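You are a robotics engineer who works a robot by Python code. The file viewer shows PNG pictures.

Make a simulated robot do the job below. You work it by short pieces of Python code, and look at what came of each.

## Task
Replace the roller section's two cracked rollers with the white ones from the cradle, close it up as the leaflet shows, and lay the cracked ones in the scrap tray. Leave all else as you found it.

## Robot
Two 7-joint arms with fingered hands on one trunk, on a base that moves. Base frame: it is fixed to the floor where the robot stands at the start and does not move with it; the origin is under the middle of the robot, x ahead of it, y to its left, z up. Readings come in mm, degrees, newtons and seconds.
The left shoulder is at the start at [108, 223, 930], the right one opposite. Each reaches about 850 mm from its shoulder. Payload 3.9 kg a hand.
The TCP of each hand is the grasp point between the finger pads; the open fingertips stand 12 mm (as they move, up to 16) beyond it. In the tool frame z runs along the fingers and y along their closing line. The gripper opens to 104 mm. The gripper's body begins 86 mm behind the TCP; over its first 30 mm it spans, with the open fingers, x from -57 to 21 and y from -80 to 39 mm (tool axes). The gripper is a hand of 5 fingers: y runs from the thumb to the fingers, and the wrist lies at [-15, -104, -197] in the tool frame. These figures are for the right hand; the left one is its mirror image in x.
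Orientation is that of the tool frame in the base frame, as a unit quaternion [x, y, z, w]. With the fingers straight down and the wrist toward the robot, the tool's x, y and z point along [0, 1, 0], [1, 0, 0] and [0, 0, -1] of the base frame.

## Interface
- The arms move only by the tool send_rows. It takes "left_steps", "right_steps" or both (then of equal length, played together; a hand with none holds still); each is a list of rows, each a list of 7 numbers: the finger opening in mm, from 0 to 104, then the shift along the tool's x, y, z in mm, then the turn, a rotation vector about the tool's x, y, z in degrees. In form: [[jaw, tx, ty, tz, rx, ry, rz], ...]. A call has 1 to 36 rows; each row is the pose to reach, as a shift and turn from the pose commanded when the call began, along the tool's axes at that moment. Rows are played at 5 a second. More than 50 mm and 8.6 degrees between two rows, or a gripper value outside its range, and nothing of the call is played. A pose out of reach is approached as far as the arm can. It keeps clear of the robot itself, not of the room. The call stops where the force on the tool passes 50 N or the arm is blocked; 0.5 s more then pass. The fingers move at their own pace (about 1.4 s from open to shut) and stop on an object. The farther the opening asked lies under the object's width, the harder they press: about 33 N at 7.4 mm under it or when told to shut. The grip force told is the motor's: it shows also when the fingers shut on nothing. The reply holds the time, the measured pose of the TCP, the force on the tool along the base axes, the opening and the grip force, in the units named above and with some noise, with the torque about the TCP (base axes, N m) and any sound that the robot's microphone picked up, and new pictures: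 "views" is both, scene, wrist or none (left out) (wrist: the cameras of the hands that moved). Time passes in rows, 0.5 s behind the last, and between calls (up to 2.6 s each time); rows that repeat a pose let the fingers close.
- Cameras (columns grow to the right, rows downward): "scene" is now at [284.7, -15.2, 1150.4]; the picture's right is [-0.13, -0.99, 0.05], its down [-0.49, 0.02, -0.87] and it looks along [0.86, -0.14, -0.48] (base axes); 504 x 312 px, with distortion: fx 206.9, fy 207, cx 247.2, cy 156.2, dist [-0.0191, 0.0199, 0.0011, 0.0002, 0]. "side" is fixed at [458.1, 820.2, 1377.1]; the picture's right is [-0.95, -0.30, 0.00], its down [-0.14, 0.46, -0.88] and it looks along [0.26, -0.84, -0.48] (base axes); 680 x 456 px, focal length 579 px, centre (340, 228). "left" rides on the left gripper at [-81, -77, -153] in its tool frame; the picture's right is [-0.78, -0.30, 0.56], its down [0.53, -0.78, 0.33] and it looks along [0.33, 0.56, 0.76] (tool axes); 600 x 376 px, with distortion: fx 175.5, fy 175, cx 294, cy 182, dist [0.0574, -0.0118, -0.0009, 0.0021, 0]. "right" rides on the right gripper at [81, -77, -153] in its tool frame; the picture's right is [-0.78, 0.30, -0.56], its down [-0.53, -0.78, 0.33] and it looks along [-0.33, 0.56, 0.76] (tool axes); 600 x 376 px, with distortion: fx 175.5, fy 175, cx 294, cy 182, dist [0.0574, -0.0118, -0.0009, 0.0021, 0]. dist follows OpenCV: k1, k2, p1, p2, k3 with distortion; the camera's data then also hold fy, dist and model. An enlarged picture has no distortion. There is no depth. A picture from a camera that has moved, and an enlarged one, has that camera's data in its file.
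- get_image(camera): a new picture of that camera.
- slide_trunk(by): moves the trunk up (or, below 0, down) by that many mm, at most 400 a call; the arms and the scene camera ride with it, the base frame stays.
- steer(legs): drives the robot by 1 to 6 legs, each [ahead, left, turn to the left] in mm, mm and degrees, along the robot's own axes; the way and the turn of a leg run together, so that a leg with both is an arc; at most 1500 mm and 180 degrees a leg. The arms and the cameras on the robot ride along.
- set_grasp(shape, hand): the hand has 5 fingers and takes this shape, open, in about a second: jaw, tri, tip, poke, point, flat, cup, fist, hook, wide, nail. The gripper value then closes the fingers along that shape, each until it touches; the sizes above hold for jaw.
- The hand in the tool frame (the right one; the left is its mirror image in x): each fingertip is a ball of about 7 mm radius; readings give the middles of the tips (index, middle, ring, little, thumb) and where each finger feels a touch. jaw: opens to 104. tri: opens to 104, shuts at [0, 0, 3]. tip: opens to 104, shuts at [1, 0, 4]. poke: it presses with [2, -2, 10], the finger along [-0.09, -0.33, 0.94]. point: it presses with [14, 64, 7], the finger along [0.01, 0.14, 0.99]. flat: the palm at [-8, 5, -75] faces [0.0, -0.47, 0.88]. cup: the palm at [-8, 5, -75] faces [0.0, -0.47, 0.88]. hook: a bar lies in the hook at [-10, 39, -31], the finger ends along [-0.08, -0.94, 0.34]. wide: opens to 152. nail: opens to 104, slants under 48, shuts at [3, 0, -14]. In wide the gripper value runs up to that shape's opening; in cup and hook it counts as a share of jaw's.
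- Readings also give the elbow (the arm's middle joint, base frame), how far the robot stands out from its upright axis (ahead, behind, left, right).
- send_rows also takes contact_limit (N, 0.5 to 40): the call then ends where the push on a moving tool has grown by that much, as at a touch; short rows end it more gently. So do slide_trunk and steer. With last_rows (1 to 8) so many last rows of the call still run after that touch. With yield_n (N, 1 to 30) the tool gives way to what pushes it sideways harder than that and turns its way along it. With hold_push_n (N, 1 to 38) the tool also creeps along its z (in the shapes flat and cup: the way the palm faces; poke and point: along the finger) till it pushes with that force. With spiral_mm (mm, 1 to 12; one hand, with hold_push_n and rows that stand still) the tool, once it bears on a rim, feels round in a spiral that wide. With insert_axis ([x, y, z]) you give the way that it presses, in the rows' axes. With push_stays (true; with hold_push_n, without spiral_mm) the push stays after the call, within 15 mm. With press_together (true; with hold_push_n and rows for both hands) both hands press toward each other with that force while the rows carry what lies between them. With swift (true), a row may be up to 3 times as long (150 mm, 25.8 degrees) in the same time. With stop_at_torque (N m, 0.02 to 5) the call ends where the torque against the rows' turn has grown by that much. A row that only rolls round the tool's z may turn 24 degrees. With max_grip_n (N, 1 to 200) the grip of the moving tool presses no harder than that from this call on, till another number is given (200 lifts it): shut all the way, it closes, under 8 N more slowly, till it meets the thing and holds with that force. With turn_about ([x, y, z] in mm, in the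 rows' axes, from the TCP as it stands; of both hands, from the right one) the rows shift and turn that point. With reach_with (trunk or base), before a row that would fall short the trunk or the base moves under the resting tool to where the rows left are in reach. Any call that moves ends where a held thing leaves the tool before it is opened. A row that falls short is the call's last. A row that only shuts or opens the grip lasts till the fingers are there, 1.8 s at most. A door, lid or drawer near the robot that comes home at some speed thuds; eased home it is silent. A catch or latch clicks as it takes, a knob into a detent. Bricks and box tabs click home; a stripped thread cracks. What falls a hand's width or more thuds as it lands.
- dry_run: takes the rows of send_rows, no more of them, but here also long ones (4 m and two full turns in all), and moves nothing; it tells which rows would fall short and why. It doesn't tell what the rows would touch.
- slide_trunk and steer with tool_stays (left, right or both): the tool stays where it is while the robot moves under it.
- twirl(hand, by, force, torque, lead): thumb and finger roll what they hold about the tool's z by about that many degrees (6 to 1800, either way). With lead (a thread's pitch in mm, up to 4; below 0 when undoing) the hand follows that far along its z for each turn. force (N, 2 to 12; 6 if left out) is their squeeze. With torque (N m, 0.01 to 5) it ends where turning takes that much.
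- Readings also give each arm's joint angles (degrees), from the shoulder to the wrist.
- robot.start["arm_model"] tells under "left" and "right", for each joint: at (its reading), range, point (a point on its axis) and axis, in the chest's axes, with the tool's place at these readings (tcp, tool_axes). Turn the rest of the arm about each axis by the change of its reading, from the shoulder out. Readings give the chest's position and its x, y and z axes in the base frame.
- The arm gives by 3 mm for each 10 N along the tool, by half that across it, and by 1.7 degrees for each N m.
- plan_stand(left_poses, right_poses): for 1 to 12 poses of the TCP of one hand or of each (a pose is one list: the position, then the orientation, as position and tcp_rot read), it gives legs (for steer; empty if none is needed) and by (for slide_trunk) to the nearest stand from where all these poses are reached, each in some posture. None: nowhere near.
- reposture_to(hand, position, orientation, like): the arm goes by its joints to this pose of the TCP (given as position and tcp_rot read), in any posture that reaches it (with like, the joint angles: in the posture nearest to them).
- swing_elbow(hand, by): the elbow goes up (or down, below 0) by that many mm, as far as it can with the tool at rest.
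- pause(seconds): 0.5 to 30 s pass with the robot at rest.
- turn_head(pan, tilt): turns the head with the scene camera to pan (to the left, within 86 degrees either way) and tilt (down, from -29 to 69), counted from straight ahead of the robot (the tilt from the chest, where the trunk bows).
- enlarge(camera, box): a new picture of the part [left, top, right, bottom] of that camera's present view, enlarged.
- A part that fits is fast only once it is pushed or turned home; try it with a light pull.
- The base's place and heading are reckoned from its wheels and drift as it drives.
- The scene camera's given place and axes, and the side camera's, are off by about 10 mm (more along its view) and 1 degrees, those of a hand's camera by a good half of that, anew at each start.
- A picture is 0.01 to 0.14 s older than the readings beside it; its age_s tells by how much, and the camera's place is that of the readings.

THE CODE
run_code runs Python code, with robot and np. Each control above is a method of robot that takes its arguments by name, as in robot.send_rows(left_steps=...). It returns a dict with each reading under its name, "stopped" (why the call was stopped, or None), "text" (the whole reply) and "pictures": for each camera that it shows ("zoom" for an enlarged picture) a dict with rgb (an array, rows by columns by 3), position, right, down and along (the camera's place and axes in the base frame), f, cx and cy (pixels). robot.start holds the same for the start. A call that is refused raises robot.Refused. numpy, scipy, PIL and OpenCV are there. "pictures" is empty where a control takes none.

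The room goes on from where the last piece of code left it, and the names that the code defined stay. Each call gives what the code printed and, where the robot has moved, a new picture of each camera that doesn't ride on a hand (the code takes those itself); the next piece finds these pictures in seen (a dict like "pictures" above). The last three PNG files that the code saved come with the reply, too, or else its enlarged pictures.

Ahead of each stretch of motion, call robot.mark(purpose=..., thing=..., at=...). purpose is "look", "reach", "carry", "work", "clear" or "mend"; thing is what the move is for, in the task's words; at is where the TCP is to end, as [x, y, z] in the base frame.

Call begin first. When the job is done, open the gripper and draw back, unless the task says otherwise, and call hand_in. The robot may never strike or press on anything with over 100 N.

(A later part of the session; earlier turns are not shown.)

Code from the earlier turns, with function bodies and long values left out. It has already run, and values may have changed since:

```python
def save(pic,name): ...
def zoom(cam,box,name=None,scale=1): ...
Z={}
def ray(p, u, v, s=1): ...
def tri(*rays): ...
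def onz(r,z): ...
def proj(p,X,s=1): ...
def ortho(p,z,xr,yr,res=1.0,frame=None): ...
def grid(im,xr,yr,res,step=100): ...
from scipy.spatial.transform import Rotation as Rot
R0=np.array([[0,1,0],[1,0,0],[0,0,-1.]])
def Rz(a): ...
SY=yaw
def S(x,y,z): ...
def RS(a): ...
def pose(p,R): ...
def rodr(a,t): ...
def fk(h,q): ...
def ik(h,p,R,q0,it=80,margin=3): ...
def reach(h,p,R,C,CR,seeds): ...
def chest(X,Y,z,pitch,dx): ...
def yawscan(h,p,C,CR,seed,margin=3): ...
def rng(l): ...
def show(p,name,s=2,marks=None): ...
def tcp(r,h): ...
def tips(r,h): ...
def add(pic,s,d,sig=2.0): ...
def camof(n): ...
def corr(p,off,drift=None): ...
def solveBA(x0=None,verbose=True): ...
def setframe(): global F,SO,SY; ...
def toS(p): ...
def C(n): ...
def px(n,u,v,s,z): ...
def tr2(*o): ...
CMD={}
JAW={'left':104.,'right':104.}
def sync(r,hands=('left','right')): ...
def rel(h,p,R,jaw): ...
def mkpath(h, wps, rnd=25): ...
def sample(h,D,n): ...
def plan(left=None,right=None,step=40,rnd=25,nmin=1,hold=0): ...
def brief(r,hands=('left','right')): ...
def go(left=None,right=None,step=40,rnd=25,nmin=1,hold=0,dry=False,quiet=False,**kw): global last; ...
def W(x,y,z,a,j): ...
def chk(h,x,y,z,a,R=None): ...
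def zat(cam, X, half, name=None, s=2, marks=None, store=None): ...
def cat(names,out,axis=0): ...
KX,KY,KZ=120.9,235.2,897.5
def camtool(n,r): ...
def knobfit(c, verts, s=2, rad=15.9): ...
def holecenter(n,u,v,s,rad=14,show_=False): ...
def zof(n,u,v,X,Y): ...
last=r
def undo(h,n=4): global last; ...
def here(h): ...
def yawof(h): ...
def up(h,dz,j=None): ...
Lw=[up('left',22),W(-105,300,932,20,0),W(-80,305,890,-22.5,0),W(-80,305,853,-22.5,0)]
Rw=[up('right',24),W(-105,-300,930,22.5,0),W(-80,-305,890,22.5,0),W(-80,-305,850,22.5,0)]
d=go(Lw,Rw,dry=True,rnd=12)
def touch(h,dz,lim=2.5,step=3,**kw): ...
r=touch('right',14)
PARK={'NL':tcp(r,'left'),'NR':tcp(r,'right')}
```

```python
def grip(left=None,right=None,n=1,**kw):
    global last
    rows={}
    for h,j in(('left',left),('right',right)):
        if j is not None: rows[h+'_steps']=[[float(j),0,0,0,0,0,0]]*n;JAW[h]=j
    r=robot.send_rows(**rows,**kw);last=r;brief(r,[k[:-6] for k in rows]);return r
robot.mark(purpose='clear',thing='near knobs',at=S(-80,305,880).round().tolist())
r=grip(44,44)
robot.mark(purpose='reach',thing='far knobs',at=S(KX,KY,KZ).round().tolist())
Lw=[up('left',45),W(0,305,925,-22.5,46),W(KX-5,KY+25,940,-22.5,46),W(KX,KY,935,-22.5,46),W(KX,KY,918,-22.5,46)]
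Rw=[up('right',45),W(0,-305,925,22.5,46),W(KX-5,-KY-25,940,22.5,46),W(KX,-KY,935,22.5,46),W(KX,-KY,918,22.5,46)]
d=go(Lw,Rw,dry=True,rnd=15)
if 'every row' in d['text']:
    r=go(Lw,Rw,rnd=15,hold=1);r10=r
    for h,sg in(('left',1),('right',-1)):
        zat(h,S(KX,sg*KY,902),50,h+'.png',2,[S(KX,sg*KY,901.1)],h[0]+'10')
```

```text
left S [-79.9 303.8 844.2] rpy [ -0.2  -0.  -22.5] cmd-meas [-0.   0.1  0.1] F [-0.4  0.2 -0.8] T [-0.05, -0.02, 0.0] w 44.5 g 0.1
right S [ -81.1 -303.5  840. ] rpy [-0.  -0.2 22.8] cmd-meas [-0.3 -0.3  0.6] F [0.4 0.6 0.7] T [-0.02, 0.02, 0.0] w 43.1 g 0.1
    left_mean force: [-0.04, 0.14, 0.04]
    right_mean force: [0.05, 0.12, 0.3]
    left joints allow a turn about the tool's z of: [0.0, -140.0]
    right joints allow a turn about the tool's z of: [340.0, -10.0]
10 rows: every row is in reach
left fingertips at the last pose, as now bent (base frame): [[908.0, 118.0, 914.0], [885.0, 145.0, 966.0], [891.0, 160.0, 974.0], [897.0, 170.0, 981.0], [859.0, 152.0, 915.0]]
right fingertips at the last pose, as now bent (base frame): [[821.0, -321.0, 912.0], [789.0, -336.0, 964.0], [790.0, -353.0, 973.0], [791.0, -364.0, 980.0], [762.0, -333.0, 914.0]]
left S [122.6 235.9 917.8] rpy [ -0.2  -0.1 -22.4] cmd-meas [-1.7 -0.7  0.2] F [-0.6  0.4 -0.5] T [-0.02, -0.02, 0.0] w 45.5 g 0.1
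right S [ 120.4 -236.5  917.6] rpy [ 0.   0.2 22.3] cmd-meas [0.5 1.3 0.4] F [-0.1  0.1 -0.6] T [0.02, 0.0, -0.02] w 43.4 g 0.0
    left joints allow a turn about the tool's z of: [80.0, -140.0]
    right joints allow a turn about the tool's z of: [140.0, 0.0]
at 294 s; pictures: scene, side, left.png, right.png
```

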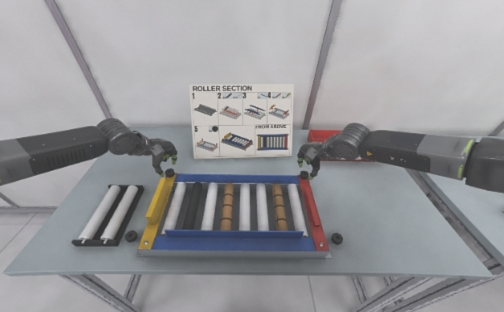

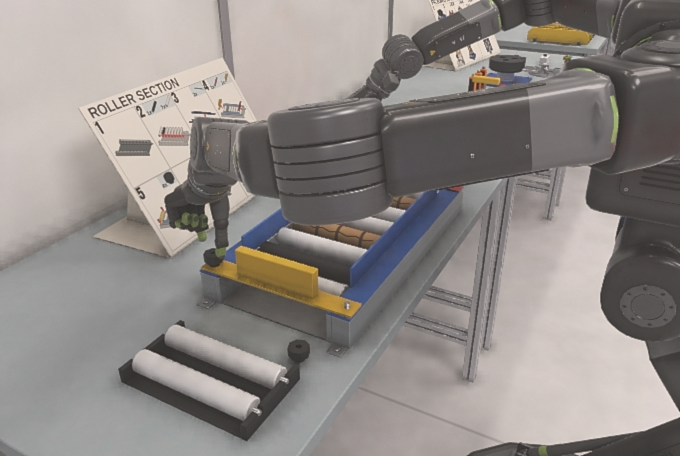

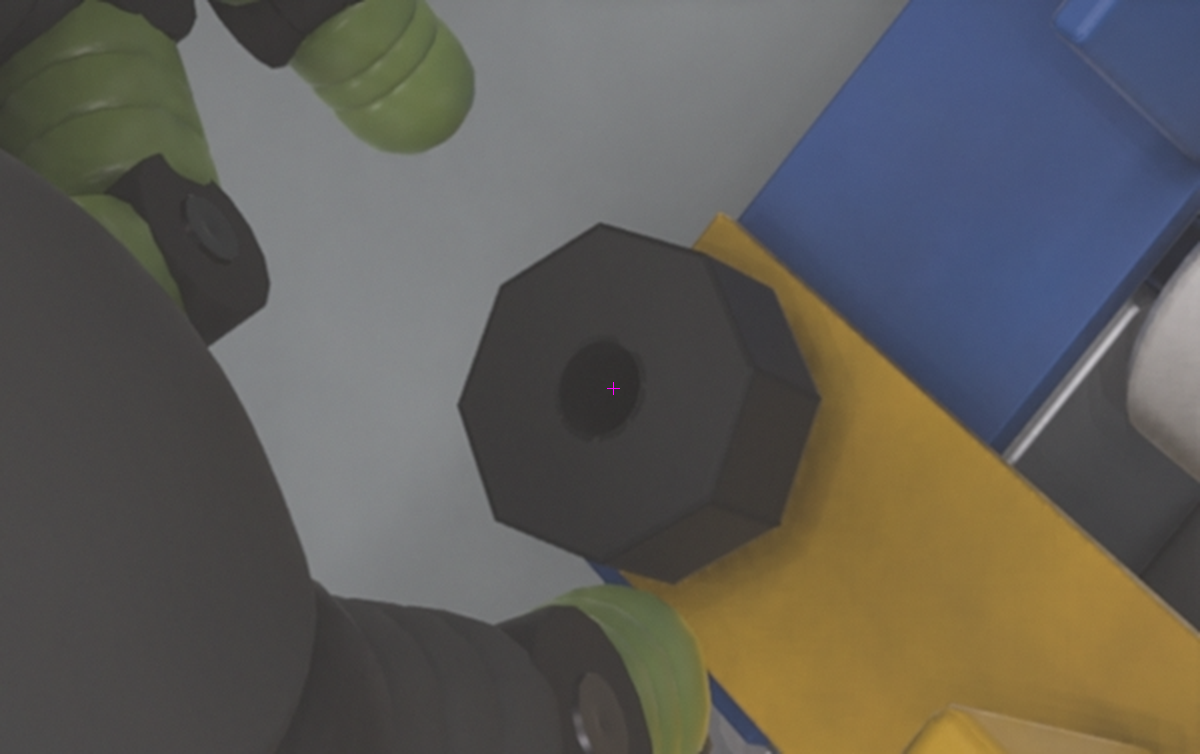

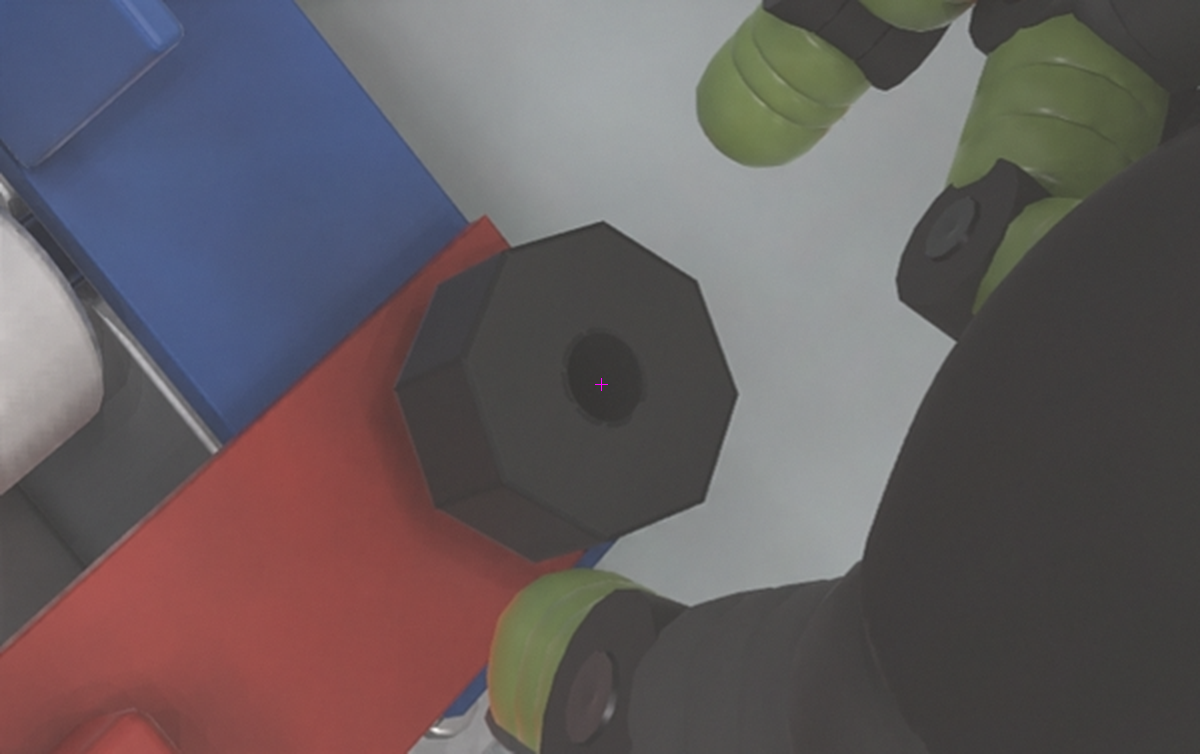

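```python
robot.mark(purpose='reach',thing='far knobs',at=S(KX,KY,896).round().tolist())
r=go([W(KX,KY+.3,896,-22.5,42)],[W(KX+.3,-KY,896.5,22.5,42)],step=12,contact_limit=6)
robot.mark(purpose='work',thing='far left knob',at=S(KX,KY,908).round().tolist())
r=undo('left');r11=r
zat('left',S(KX,KY,905),50,'a.png',2,[S(KX,KY,901.1)],'l11')
```

```text
left S [120.1 236.8 896. ] rpy [ -0.3   0.  -22.5] cmd-meas [ 0.8 -1.3 -0. ] F [ 0.   0.9 -0.2] T [0.02, 0.01, 0.0] w 43.0 g 0.1
right S [ 120.5 -235.   895.1] rpy [ 0.   0.2 22.3] cmd-meas [ 0.7 -0.2  1.4] F [ 0.7  0.2 -0.5] T [-0.02, 0.04, 0.02] w 42.3 g 0.0
    left joints allow a turn about the tool's z of: [70.0, -140.0]
    right joints allow a turn about the tool's z of: [140.0, 0.0]
left S [121.6 235.  899.8] rpy [-0.2  0.1 94.2] cmd-meas [-0.7  0.5 -3.8] F [0.4 0.1 0.3] T [0.01, 0.0, 0.02] w 34.1 g 0.1
    left_mean force: [-0.18, 0.13, -0.05]
    right_mean force: [-0.08, -0.06, -0.09]
    fingers rolled: -840.0
    strokes: 6
left S [119.7 233.9 901.8] rpy [ -1.3  -0.1 101.3] cmd-meas [ 1.2  1.6 -5.8] F [-0.1 -0.9 -0.4] T [0.04, -0.01, -0.02] w 33.8 g 0.1
    left_mean force: [0.24, -0.23, 0.08]
    right_mean force: [-0.18, -0.12, 0.05]
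    fingers rolled: -551.0
    strokes: 6
STOPPED: it has come off its thread and is still held
left S [120.4 234.1 907.9] rpy [ -1.3  -0.3 101.1] cmd-meas [  0.5   1.4 -11.9] F [ 0.7 -0.3  0.7] T [0.01, 0.02, 0.03] w 24.5 g 8.7
    left_touch: [[1.1, 13.9, 3.7], -, -, -, [0.0, -15.8, 3.1]]
    fingers rolled: -180.0
    strokes: 2
total -1571.0 t 452.6
at 453 s; pictures: scene, side, a.png
```

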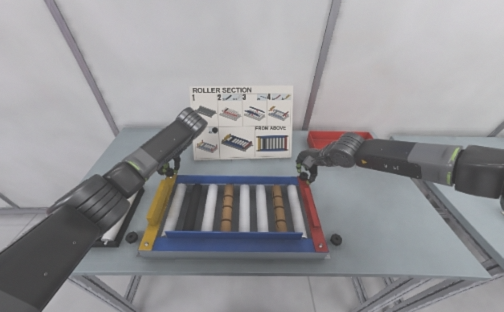

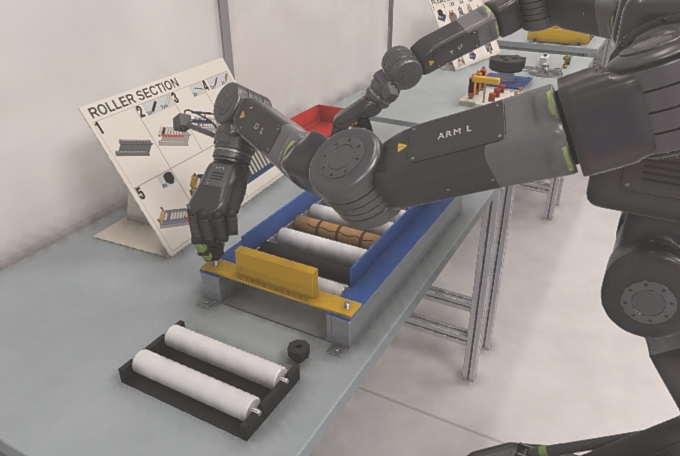

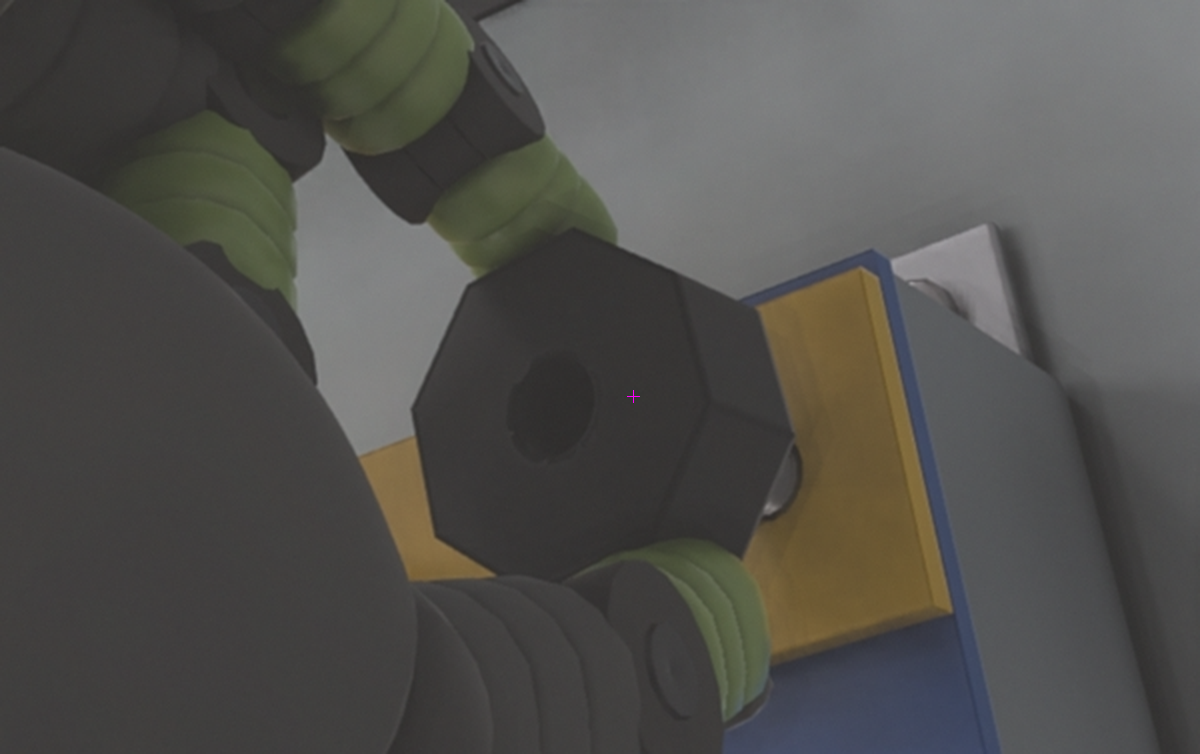

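```python
print(r['left_joint angles'],toS(r['left_elbow']))
robot.mark(purpose='work',thing='far right knob',at=S(KX,-KY,908).round().tolist())
r=undo('right');r12=r
zat('right',S(KX,-KY,905),50,'a.png',2,[S(KX,-KY,901.1)],'r12')
print(r['right_joint angles'],toS(r['right_elbow']))
```

```text
[65.4, 11.6, -54.5, 49.7, 20.0, -115.7, 121.8] [-151.4  258.9 1094. ]
right S [ 121.9 -235.9  897.9] rpy [-0.5  0.3  2.7] cmd-meas [-0.7  0.7 -1.4] F [-0.2  0.2 -0.2] T [-0.0, 0.01, 0.0] w 29.8 g 0.0
    left_mean force: [-0.33, 0.14, -0.03]
    left_touch: [[0.6, 14.7, 4.1], -, -, -, [-0.9, -15.1, 3.3]]
    right_mean force: [0.07, 0.02, -0.11]
    fingers rolled: -400.0
    strokes: 7
right S [ 122.  -235.3  898.2] rpy [-0.6  0.4  3. ] cmd-meas [-0.8  0.1 -1.7] F [-0.2 -0.6  0.4] T [-0.03, -0.02, 0.01] w 32.4 g 0.1
    left_mean force: [-0.06, -0.11, -0.28]
    left_touch: [[-0.2, 13.7, 4.3], -, -, -, [-1.5, -15.7, 3.9]]
    right_mean force: [-0.05, 0.05, -0.35]
    fingers rolled: -360.0
    strokes: 6
right S [ 122.5 -235.3  897.4] rpy [-0.9  0.2  3.4] cmd-meas [-1.3  0.1 -0.9] F [-1.3  0.5  0.1] T [0.01, -0.01, -0.04] w 28.1 g 0.1
    left_mean force: [0.26, -0.13, -0.02]
    left_touch: [[-0.6, 15.2, 4.1], -, -, -, [-0.8, -15.2, 3.1]]
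    right_mean force: [-0.22, 0.6, 0.0]
    fingers rolled: -360.0
    strokes: 6
right S [ 121.8 -233.2  898.4] rpy [-0.7  0.1  3. ] cmd-meas [-0.6 -2.  -1.9] F [-0.8 -0.2 -0.4] T [0.0, -0.01, 0.0] w 32.4 g 0.1
    left_mean force: [-0.09, 0.03, -0.21]
    left_touch: [[-0.2, 14.6, 3.8], -, -, -, [-1.1, -15.2, 2.5]]
    right_mean force: [0.0, 0.09, 0.11]
    fingers rolled: -360.0
    strokes: 6
total -1480.0 t 711.1
[80.1, 43.1, -96.6, 87.0, -128.8, 51.6, -123.6] [-205.3 -446.9 1173.5]
at 711 s; pictures: scene, side, a.png
```

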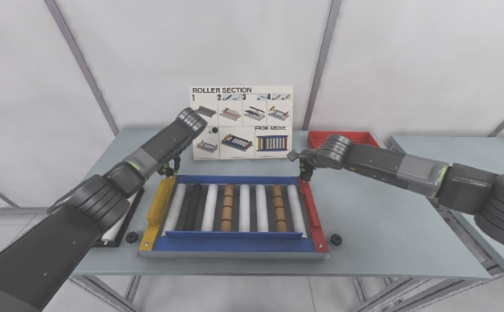

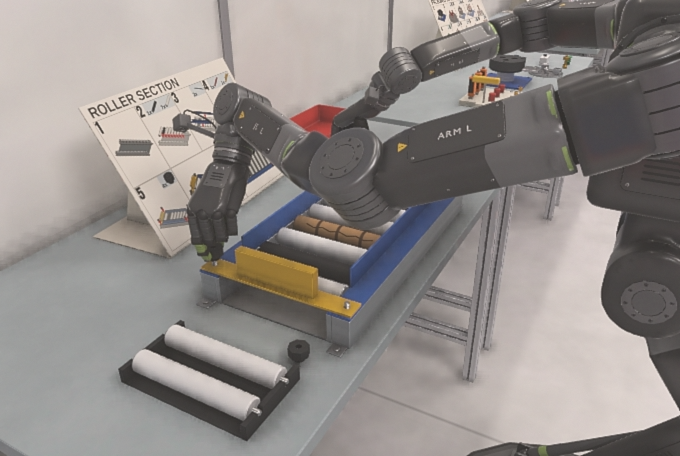

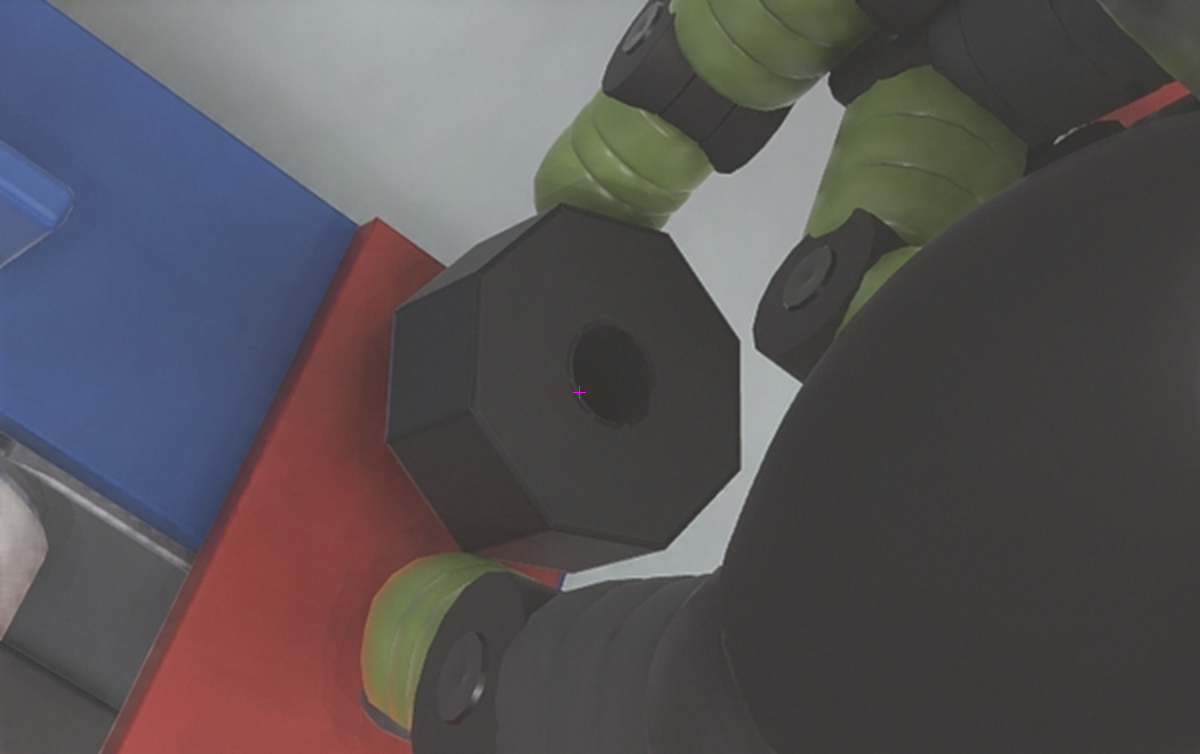

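```python
v=[(561,203),(667,234),(740,341),(741,469),(664,549),(551,530),(473,408),(480,285)]
x,c=knobfit(camtool('r12',r12),v,rad=15.75);print(x,c)
p,R=tcp(r12,'right');print(toS(p+R@x[:3]))
print(px('r12',612,373,2,905),px('r12',612,373,2,903))
print(robot.dry_run(right_steps=[[32,0,0,0,0,0,a] for a in (20,45,70,90,110)])['text'][:400])
print(robot.dry_run(right_steps=[[32,0,0,0,0,0,a] for a in (-10,-20,-30)])['text'][:400])
```

```text
[-2.4 -0.  -6.8 48.6] 64.6275411204837
[ 121.9 -235.6  905.3]
[ 122.2 -235.6  905. ] [ 123.4 -236.7  903. ]
every row is in reach
right fingertips at the last pose, as now bent (base frame): [[781.0, -348.0, 895.0], [787.0, -319.0, 945.0], [773.0, -308.0, 954.0], [764.0, -302.0, 960.0], [804.0, -305.0, 895.0]]
every row is in reach
right fingertips at the last pose, as now bent (base frame): [[814.0, -318.0, 894.0], [791.0, -335.0, 945.0], [795.0, -352.0, 955.0], [798.0, -362.0, 961.0], [769.0, -336.0, 895.0]]
at 711 s; pictures: scene, side
```

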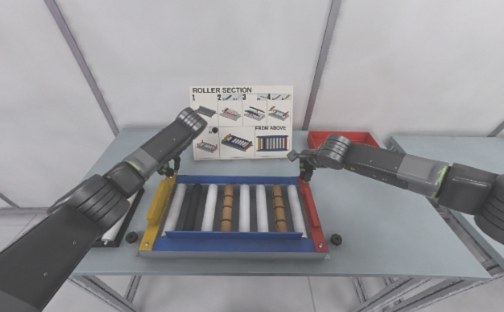

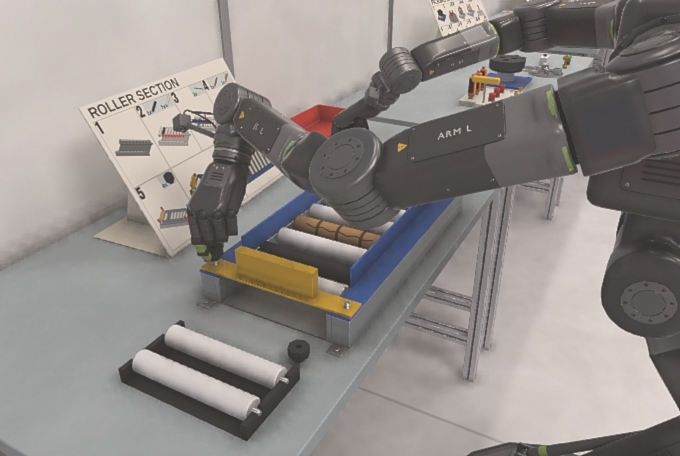

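```python
robot.mark(purpose='work',thing='far right knob',at=S(KX,-KY,906).round().tolist())
r=undo('right',2);r13=r
zat('right',S(KX,-KY,905),50,'a.png',2,[S(KX,-KY,901.1)],'r13')
```

```text
STOPPED: it has come off its thread and is still held
right S [ 120.9 -235.8  903.5] rpy [-1.1  0.2  3.4] cmd-meas [ 0.8  2.6 -5.1] F [0.4 0.8 0.4] T [-0.0, 0.01, 0.01] w 23.9 g 8.5
    left_touch: [[-0.5, 14.1, 3.8], -, -, -, [0.6, -15.4, 2.3]]
    right_touch: [[0.3, 15.1, 3.9], -, -, -, [0.8, -14.3, 3.2]]
    fingers rolled: -120.0
    strokes: 2
total -120.0 t 732.0
at 732 s; pictures: scene, side, a.png
```

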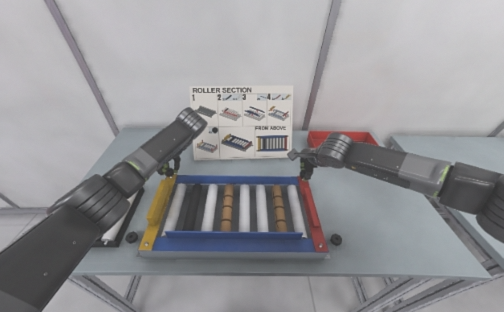

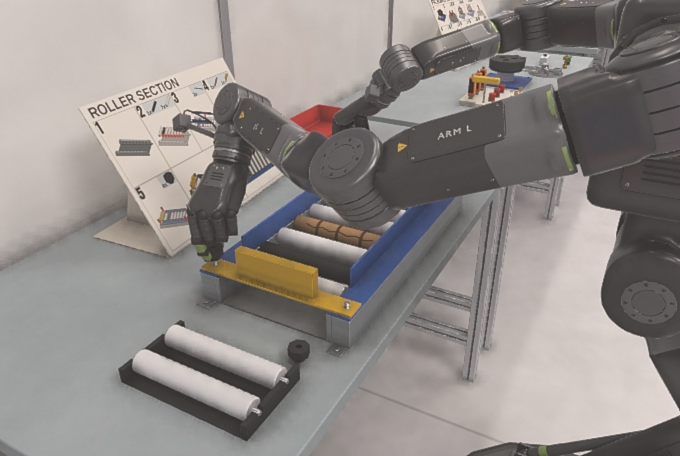

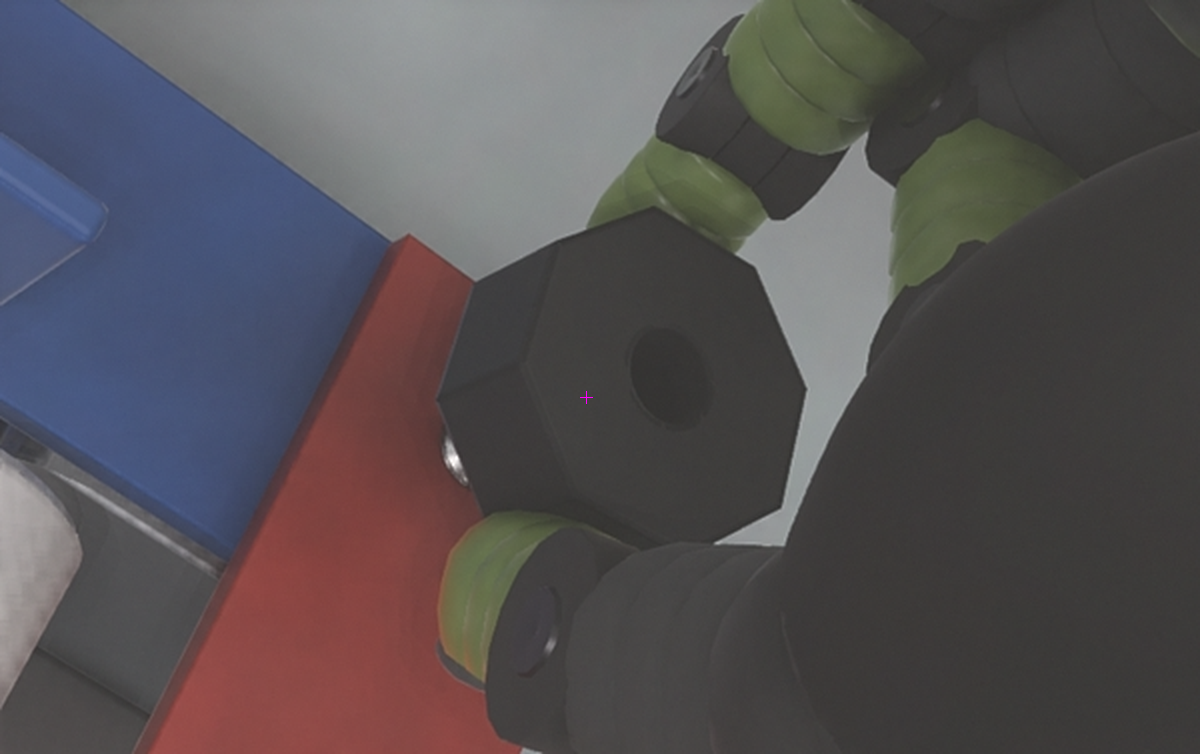

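```python
sync(r);JAW.update(left=0,right=0)
robot.mark(purpose='carry',thing='far knobs',at=S(80,305,840).round().tolist())
Lw=[up('left',22),W(115,290,935,50,0),W(80,305,900,-22.5,0),W(80,305,848,-22.5,0)]
Rw=[up('right',24),W(110,-295,928,0,0),W(80,-305,890,0,0),W(80,-305,845,0,0)]
d=go(Lw,Rw,dry=True,rnd=12)
if 'every row' in d['text']:
    r=go(Lw,Rw,rnd=12,step=36,max_grip_n=9)
    r=touch('left',14);r=touch('right',14)
    PARK['FL']=tcp(r,'left');PARK['FR']=tcp(r,'right')
    zat('side',S(80,305,835),57,'b.png',1.5,None,'d14')
    zat('right',S(80,-305,840),50,'a.png',2,None,'r14');r14=r
```

```text
22 rows: every row is in reach
left fingertips at the last pose, as now bent (base frame): [[873.0, 200.0, 844.0], [860.0, 220.0, 907.0], [867.0, 234.0, 914.0], [873.0, 245.0, 918.0], [840.0, 222.0, 845.0]]
right fingertips at the last pose, as now bent (base frame): [[758.0, -391.0, 840.0], [734.0, -394.0, 902.0], [729.0, -411.0, 910.0], [725.0, -422.0, 914.0], [719.0, -382.0, 841.0]]
left S [ 80.7 305.4 847.6] rpy [ -0.2  -0.  -22.4] cmd-meas [-0.7 -0.4  0.4] F [-0.5  0.1  0.5] T [-0.0, 0.02, 0.02] w 25.3 g 9.7
right S [  80.  -304.   844.6] rpy [0.1 0.1 0.2] cmd-meas [ 0.  -1.   0.4] F [-0.3 -0.2  0. ] T [-0.02, 0.05, 0.0] w 23.4 g 8.7
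    left_touch: [[-0.7, 13.7, 4.3], -, -, -, [-0.2, -15.7, 3.8]]
    right_touch: [[1.1, 15.3, 4.3], -, -, -, [1.2, -14.0, 3.6]]
    left joints allow a turn about the tool's z of: [80.0, -160.0]
    right joints allow a turn about the tool's z of: [140.0, -20.0]
STOPPED: stopped in row 7 (left hand): the force on the tool changed by as much as was asked; the commanded pose now lies on the row's line, as far along as the tool got
left S [ 79.8 304.  837.7] rpy [ -0.2  -0.1 -22.4] cmd-meas [0. 0. 0.] F [ 0.4 -0.1  1.6] T [0.02, -0.01, -0.03] w 25.9 g 9.0
    left_touch: [[0.0, 14.1, 4.2], -, -, -, [0.2, -16.0, 3.4]]
    right_touch: [[0.3, 15.5, 3.7], -, -, -, [0.5, -14.8, 2.4]]
    left joints allow a turn about the tool's z of: [80.0, -160.0]
    stopped in row 7 (left hand): the force on the tool changed by as much as was asked; the commanded pose now lies on the row's line, as far along as the tool got
STOPPED: stopped in row 7 (right hand): the force on the tool changed by as much as was asked; the commanded pose now lies on the row's line, as far along as the tool got
right S [  81.8 -304.9  833.9] rpy [0.1 0.1 0.2] cmd-meas [0. 0. 0.] F [0.3 0.5 1.2] T [0.03, 0.01, -0.04] w 23.7 g 8.8
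    left_touch: [[1.0, 13.8, 4.1], -, -, -, [-0.5, -15.7, 2.6]]
    right_touch: [[-0.7, 15.4, 3.9], -, -, -, [0.5, -13.7, 2.3]]
    right joints allow a turn about the tool's z of: [140.0, -20.0]
    stopped in row 7 (right hand): the force on the tool changed by as much as was asked; the commanded pose now lies on the row's line, as far along as the tool got
at 742 s; pictures: scene, side, b.png, a.png
```

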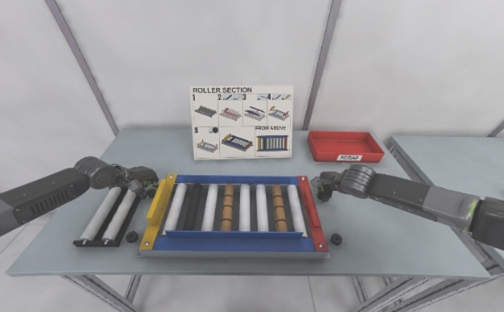

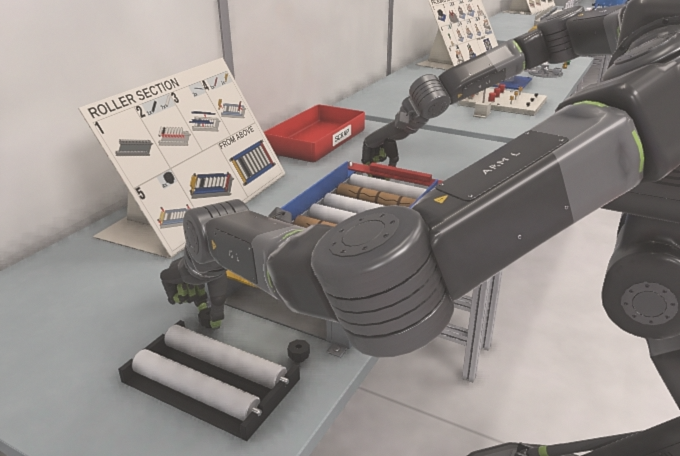

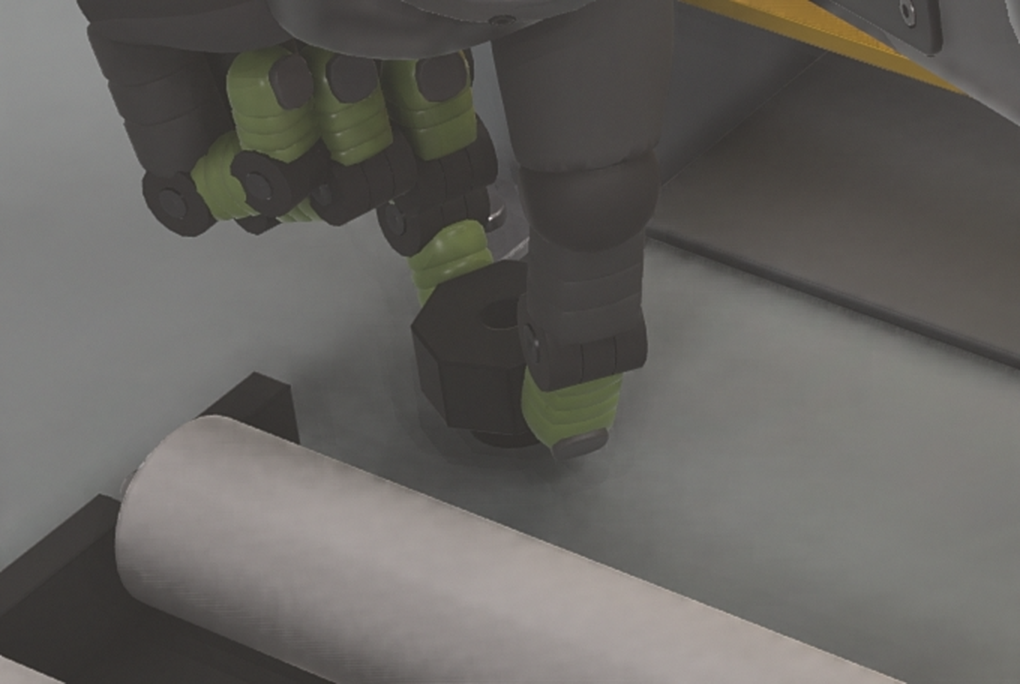

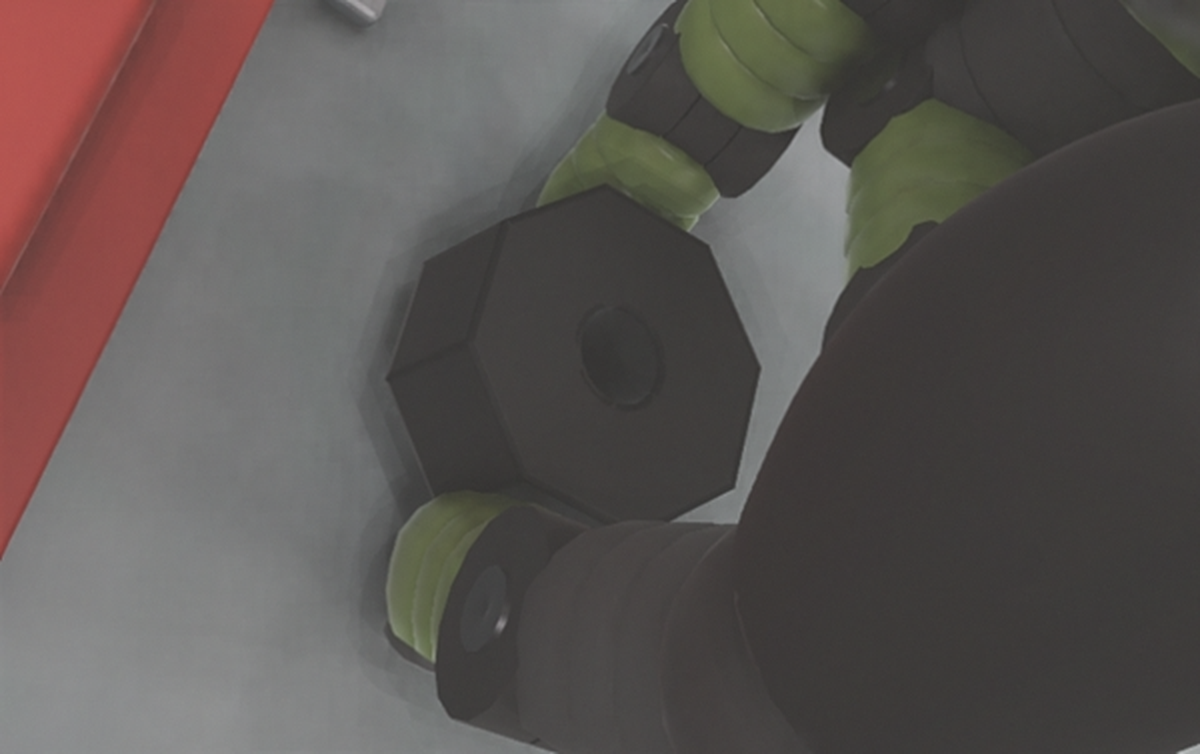

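```python
robot.mark(purpose='clear',thing='far knobs',at=S(80,305,880).round().tolist())
r=grip(44,44)
robot.mark(purpose='reach',thing='yellow and red end plates',at=S(0,235,912).round().tolist())
Lw=[up('left',50),W(50,295,945,-45,60),W(0,235,965,-90,80)]
Rw=[up('right',50),W(50,-290,925,-35,60),W(0,-235.6,940,-90,80)]
d=go(Lw,Rw,dry=True,rnd=18)
if 'every row' in d['text']:
    r=go(Lw,Rw,rnd=18)
    robot.set_grasp(shape='tri',hand='left');r=robot.set_grasp(shape='tri',hand='right');last=r;JAW.update(left=104,right=104)
    print(r['left_fingertips'],r['right_fingertips'],r['left_joint angles'],r['right_joint angles']);r15=r
    for h in('left','right'):
        Z[h[0]+'15']=robot.get_image(camera=h)['pictures'][h]
        show(C(h[0]+'15'),h+'.png',2,[S(sx*KX,sy*KY,887.3) for sx in(1,-1) for sy in(1,-1)])
```

```text
left S [ 79.9 304.2 837.6] rpy [ -0.2  -0.1 -22.4] cmd-meas [-0.1 -0.2  0.1] F [-0.1  0.3 -0.3] T [-0.01, 0.04, 0.03] w 43.7 g 0.1
right S [  80.1 -305.1  834.5] rpy [0.1 0.1 0.2] cmd-meas [ 1.7  0.2 -0.6] F [1.7 0.5 0.2] T [-0.01, -0.0, 0.02] w 42.1 g 0.1
    left_mean force: [-0.15, -0.06, 0.52]
    right_mean force: [0.18, -0.1, 0.47]
    left joints allow a turn about the tool's z of: [80.0, -160.0]
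    right joints allow a turn about the tool's z of: [140.0, -20.0]
16 rows: every row is in reach
left fingertips at the last pose, as now bent (base frame): [[760.0, 130.0, 961.0], [775.0, 160.0, 1012.0], [791.0, 160.0, 1021.0], [802.0, 159.0, 1027.0], [771.0, 188.0, 962.0]]
right fingertips at the last pose, as now bent (base frame): [[666.0, -332.0, 936.0], [664.0, -298.0, 987.0], [648.0, -292.0, 996.0], [638.0, -289.0, 1002.0], [677.0, -274.0, 937.0]]
left S [ -0.5 235.4 965.9] rpy [  0.1   0.  -90.2] cmd-meas [ 0.5 -0.4 -0.9] F [-0.1 -0.8  0.3] T [0.01, 0.02, -0.02] w 80.2 g 0.1
right S [  -3.4 -235.9  939.7] rpy [ -0.1  -0.  -89.8] cmd-meas [3.4 0.3 0.3] F [-0.2 -0.2 -0.5] T [0.05, -0.0, 0.01] w 83.6 g 0.1
    left joints allow a turn about the tool's z of: [120.0, -210.0]
    right joints allow a turn about the tool's z of: [220.0, -130.0]
[[-9.3, 58.4, 2.7], [9.3, 58.7, 3.8], [24.9, -7.2, -55.7], [36.9, -8.1, -62.3], [0.6, -59.2, 2.1]] [[7.9, 57.7, 2.6], [-10.2, 55.6, 4.7], [-25.3, -7.1, -54.3], [-35.7, -8.2, -62.0], [0.6, -59.1, 2.3]] [67.2, 54.7, -65.3, 86.7, 109.2, -76.7, -64.3] [87.9, 31.6, -100.9, 95.7, -110.0, 111.3, -26.9]
at 752 s; pictures: scene, side, left.png, right.png
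```

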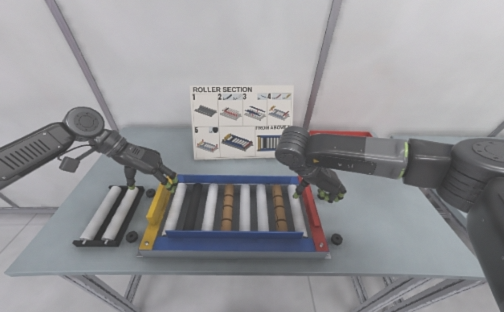

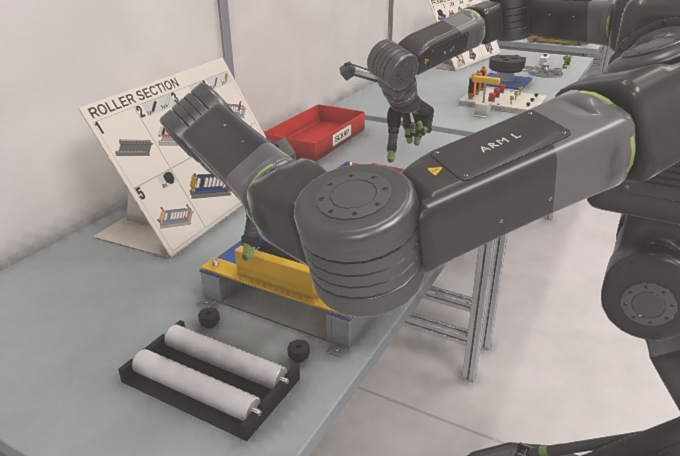

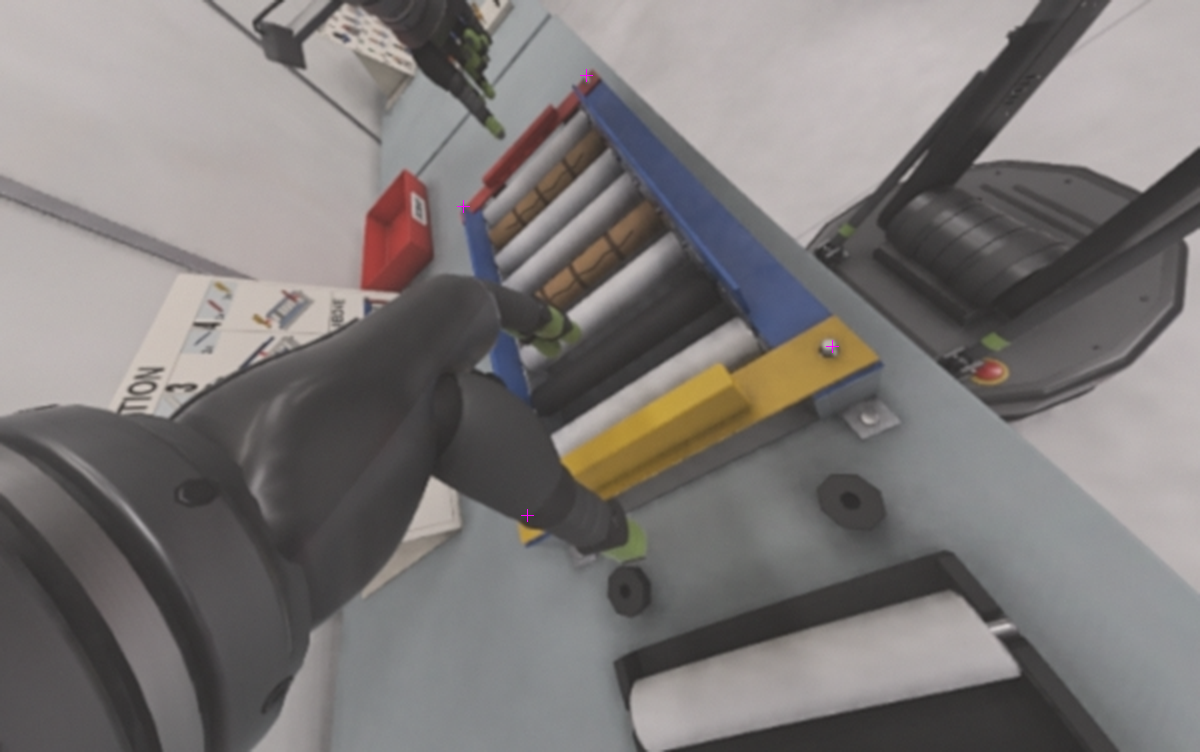

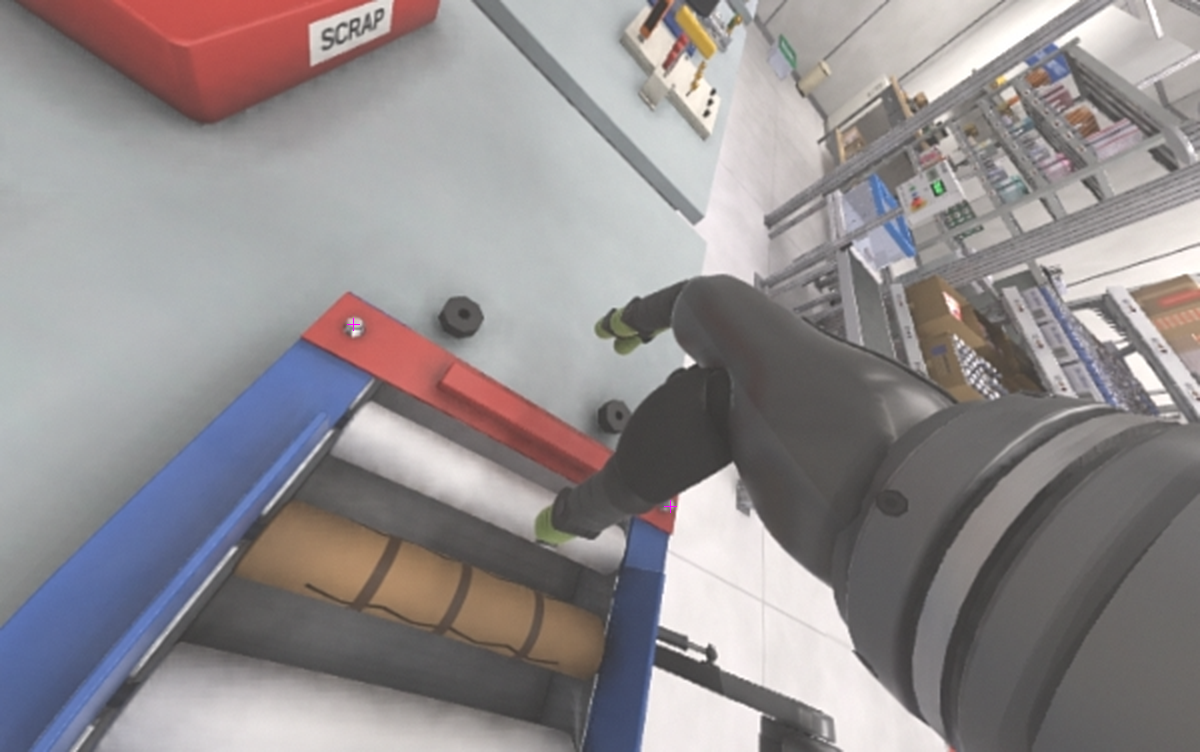

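```python
def refine(r,hs=('left','right'),g=0.5):
    for h in hs:
        p,R=tcp(r,h);p0,Rc=CMD[h]
        CMD[h]=(p0+g*(p-p0),Rc@Rot.from_rotvec(g*Rot.from_matrix(Rc.T@R).as_rotvec()).as_matrix())
brief(r15);refine(r15,g=0.6)
robot.mark(purpose='reach',thing='yellow and red end plates',at=S(0,235,912).round().tolist())
r=go([W(0,235,945,-90,40),W(0,235,912,-90,30)],[W(0,-235.6,920,-90,38),W(0,-235.6,890.7,-90,28)],step=10,rnd=5,hold=1,contact_limit=5,max_grip_n=22)
print(r['left_fingertips'],r['right_fingertips']);r16=r
zat('left',S(0,235,912),70,'a.png',2,list(tips(r,'left')[[0,1,4]]))
zat('right',S(0,-235,890),70,'b.png',2,list(tips(r,'right')[[0,1,4]]))
```

```text
left S [ -0.5 235.5 965.8] rpy [  0.1   0.  -90.2] cmd-meas [ 0.5 -0.5 -0.8] F [-0.2 -0.9  0.2] T [0.02, 0.01, 0.03] w 96.6 g 0.1
right S [  -3.4 -235.9  939.7] rpy [ -0.1  -0.  -89.8] cmd-meas [3.4 0.3 0.3] F [ 0.8 -0.6  0.7] T [0.01, 0.0, -0.02] w 97.3 g 0.1
left S [  0.9 236.3 911.3] rpy [  0.   -0.2 -90. ] cmd-meas [-0.9 -1.3  0.7] F [ 0.1  0.  -0.6] T [-0.0, 0.02, 0.03] w 31.4 g 0.2
right S [  -0.9 -235.   891.9] rpy [ -0.1  -0.  -89.8] cmd-meas [ 0.9 -0.6 -1.2] F [ 0.4 -1.2  0. ] T [0.01, -0.05, 0.01] w 28.5 g 0.0
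    left joints allow a turn about the tool's z of: [120.0, -210.0]
    right joints allow a turn about the tool's z of: [220.0, -120.0]
[[-8.9, 21.2, 3.6], [8.7, 22.0, 3.4], [24.8, -5.9, -55.0], [35.9, -8.5, -62.0], [0.2, -22.5, 3.3]] [[8.9, 20.6, 4.5], [-9.2, 21.7, 3.9], [-25.3, -7.1, -54.3], [-37.1, -7.5, -61.7], [0.1, -20.8, 3.2]]
at 755 s; pictures: scene, side, a.png, b.png
```

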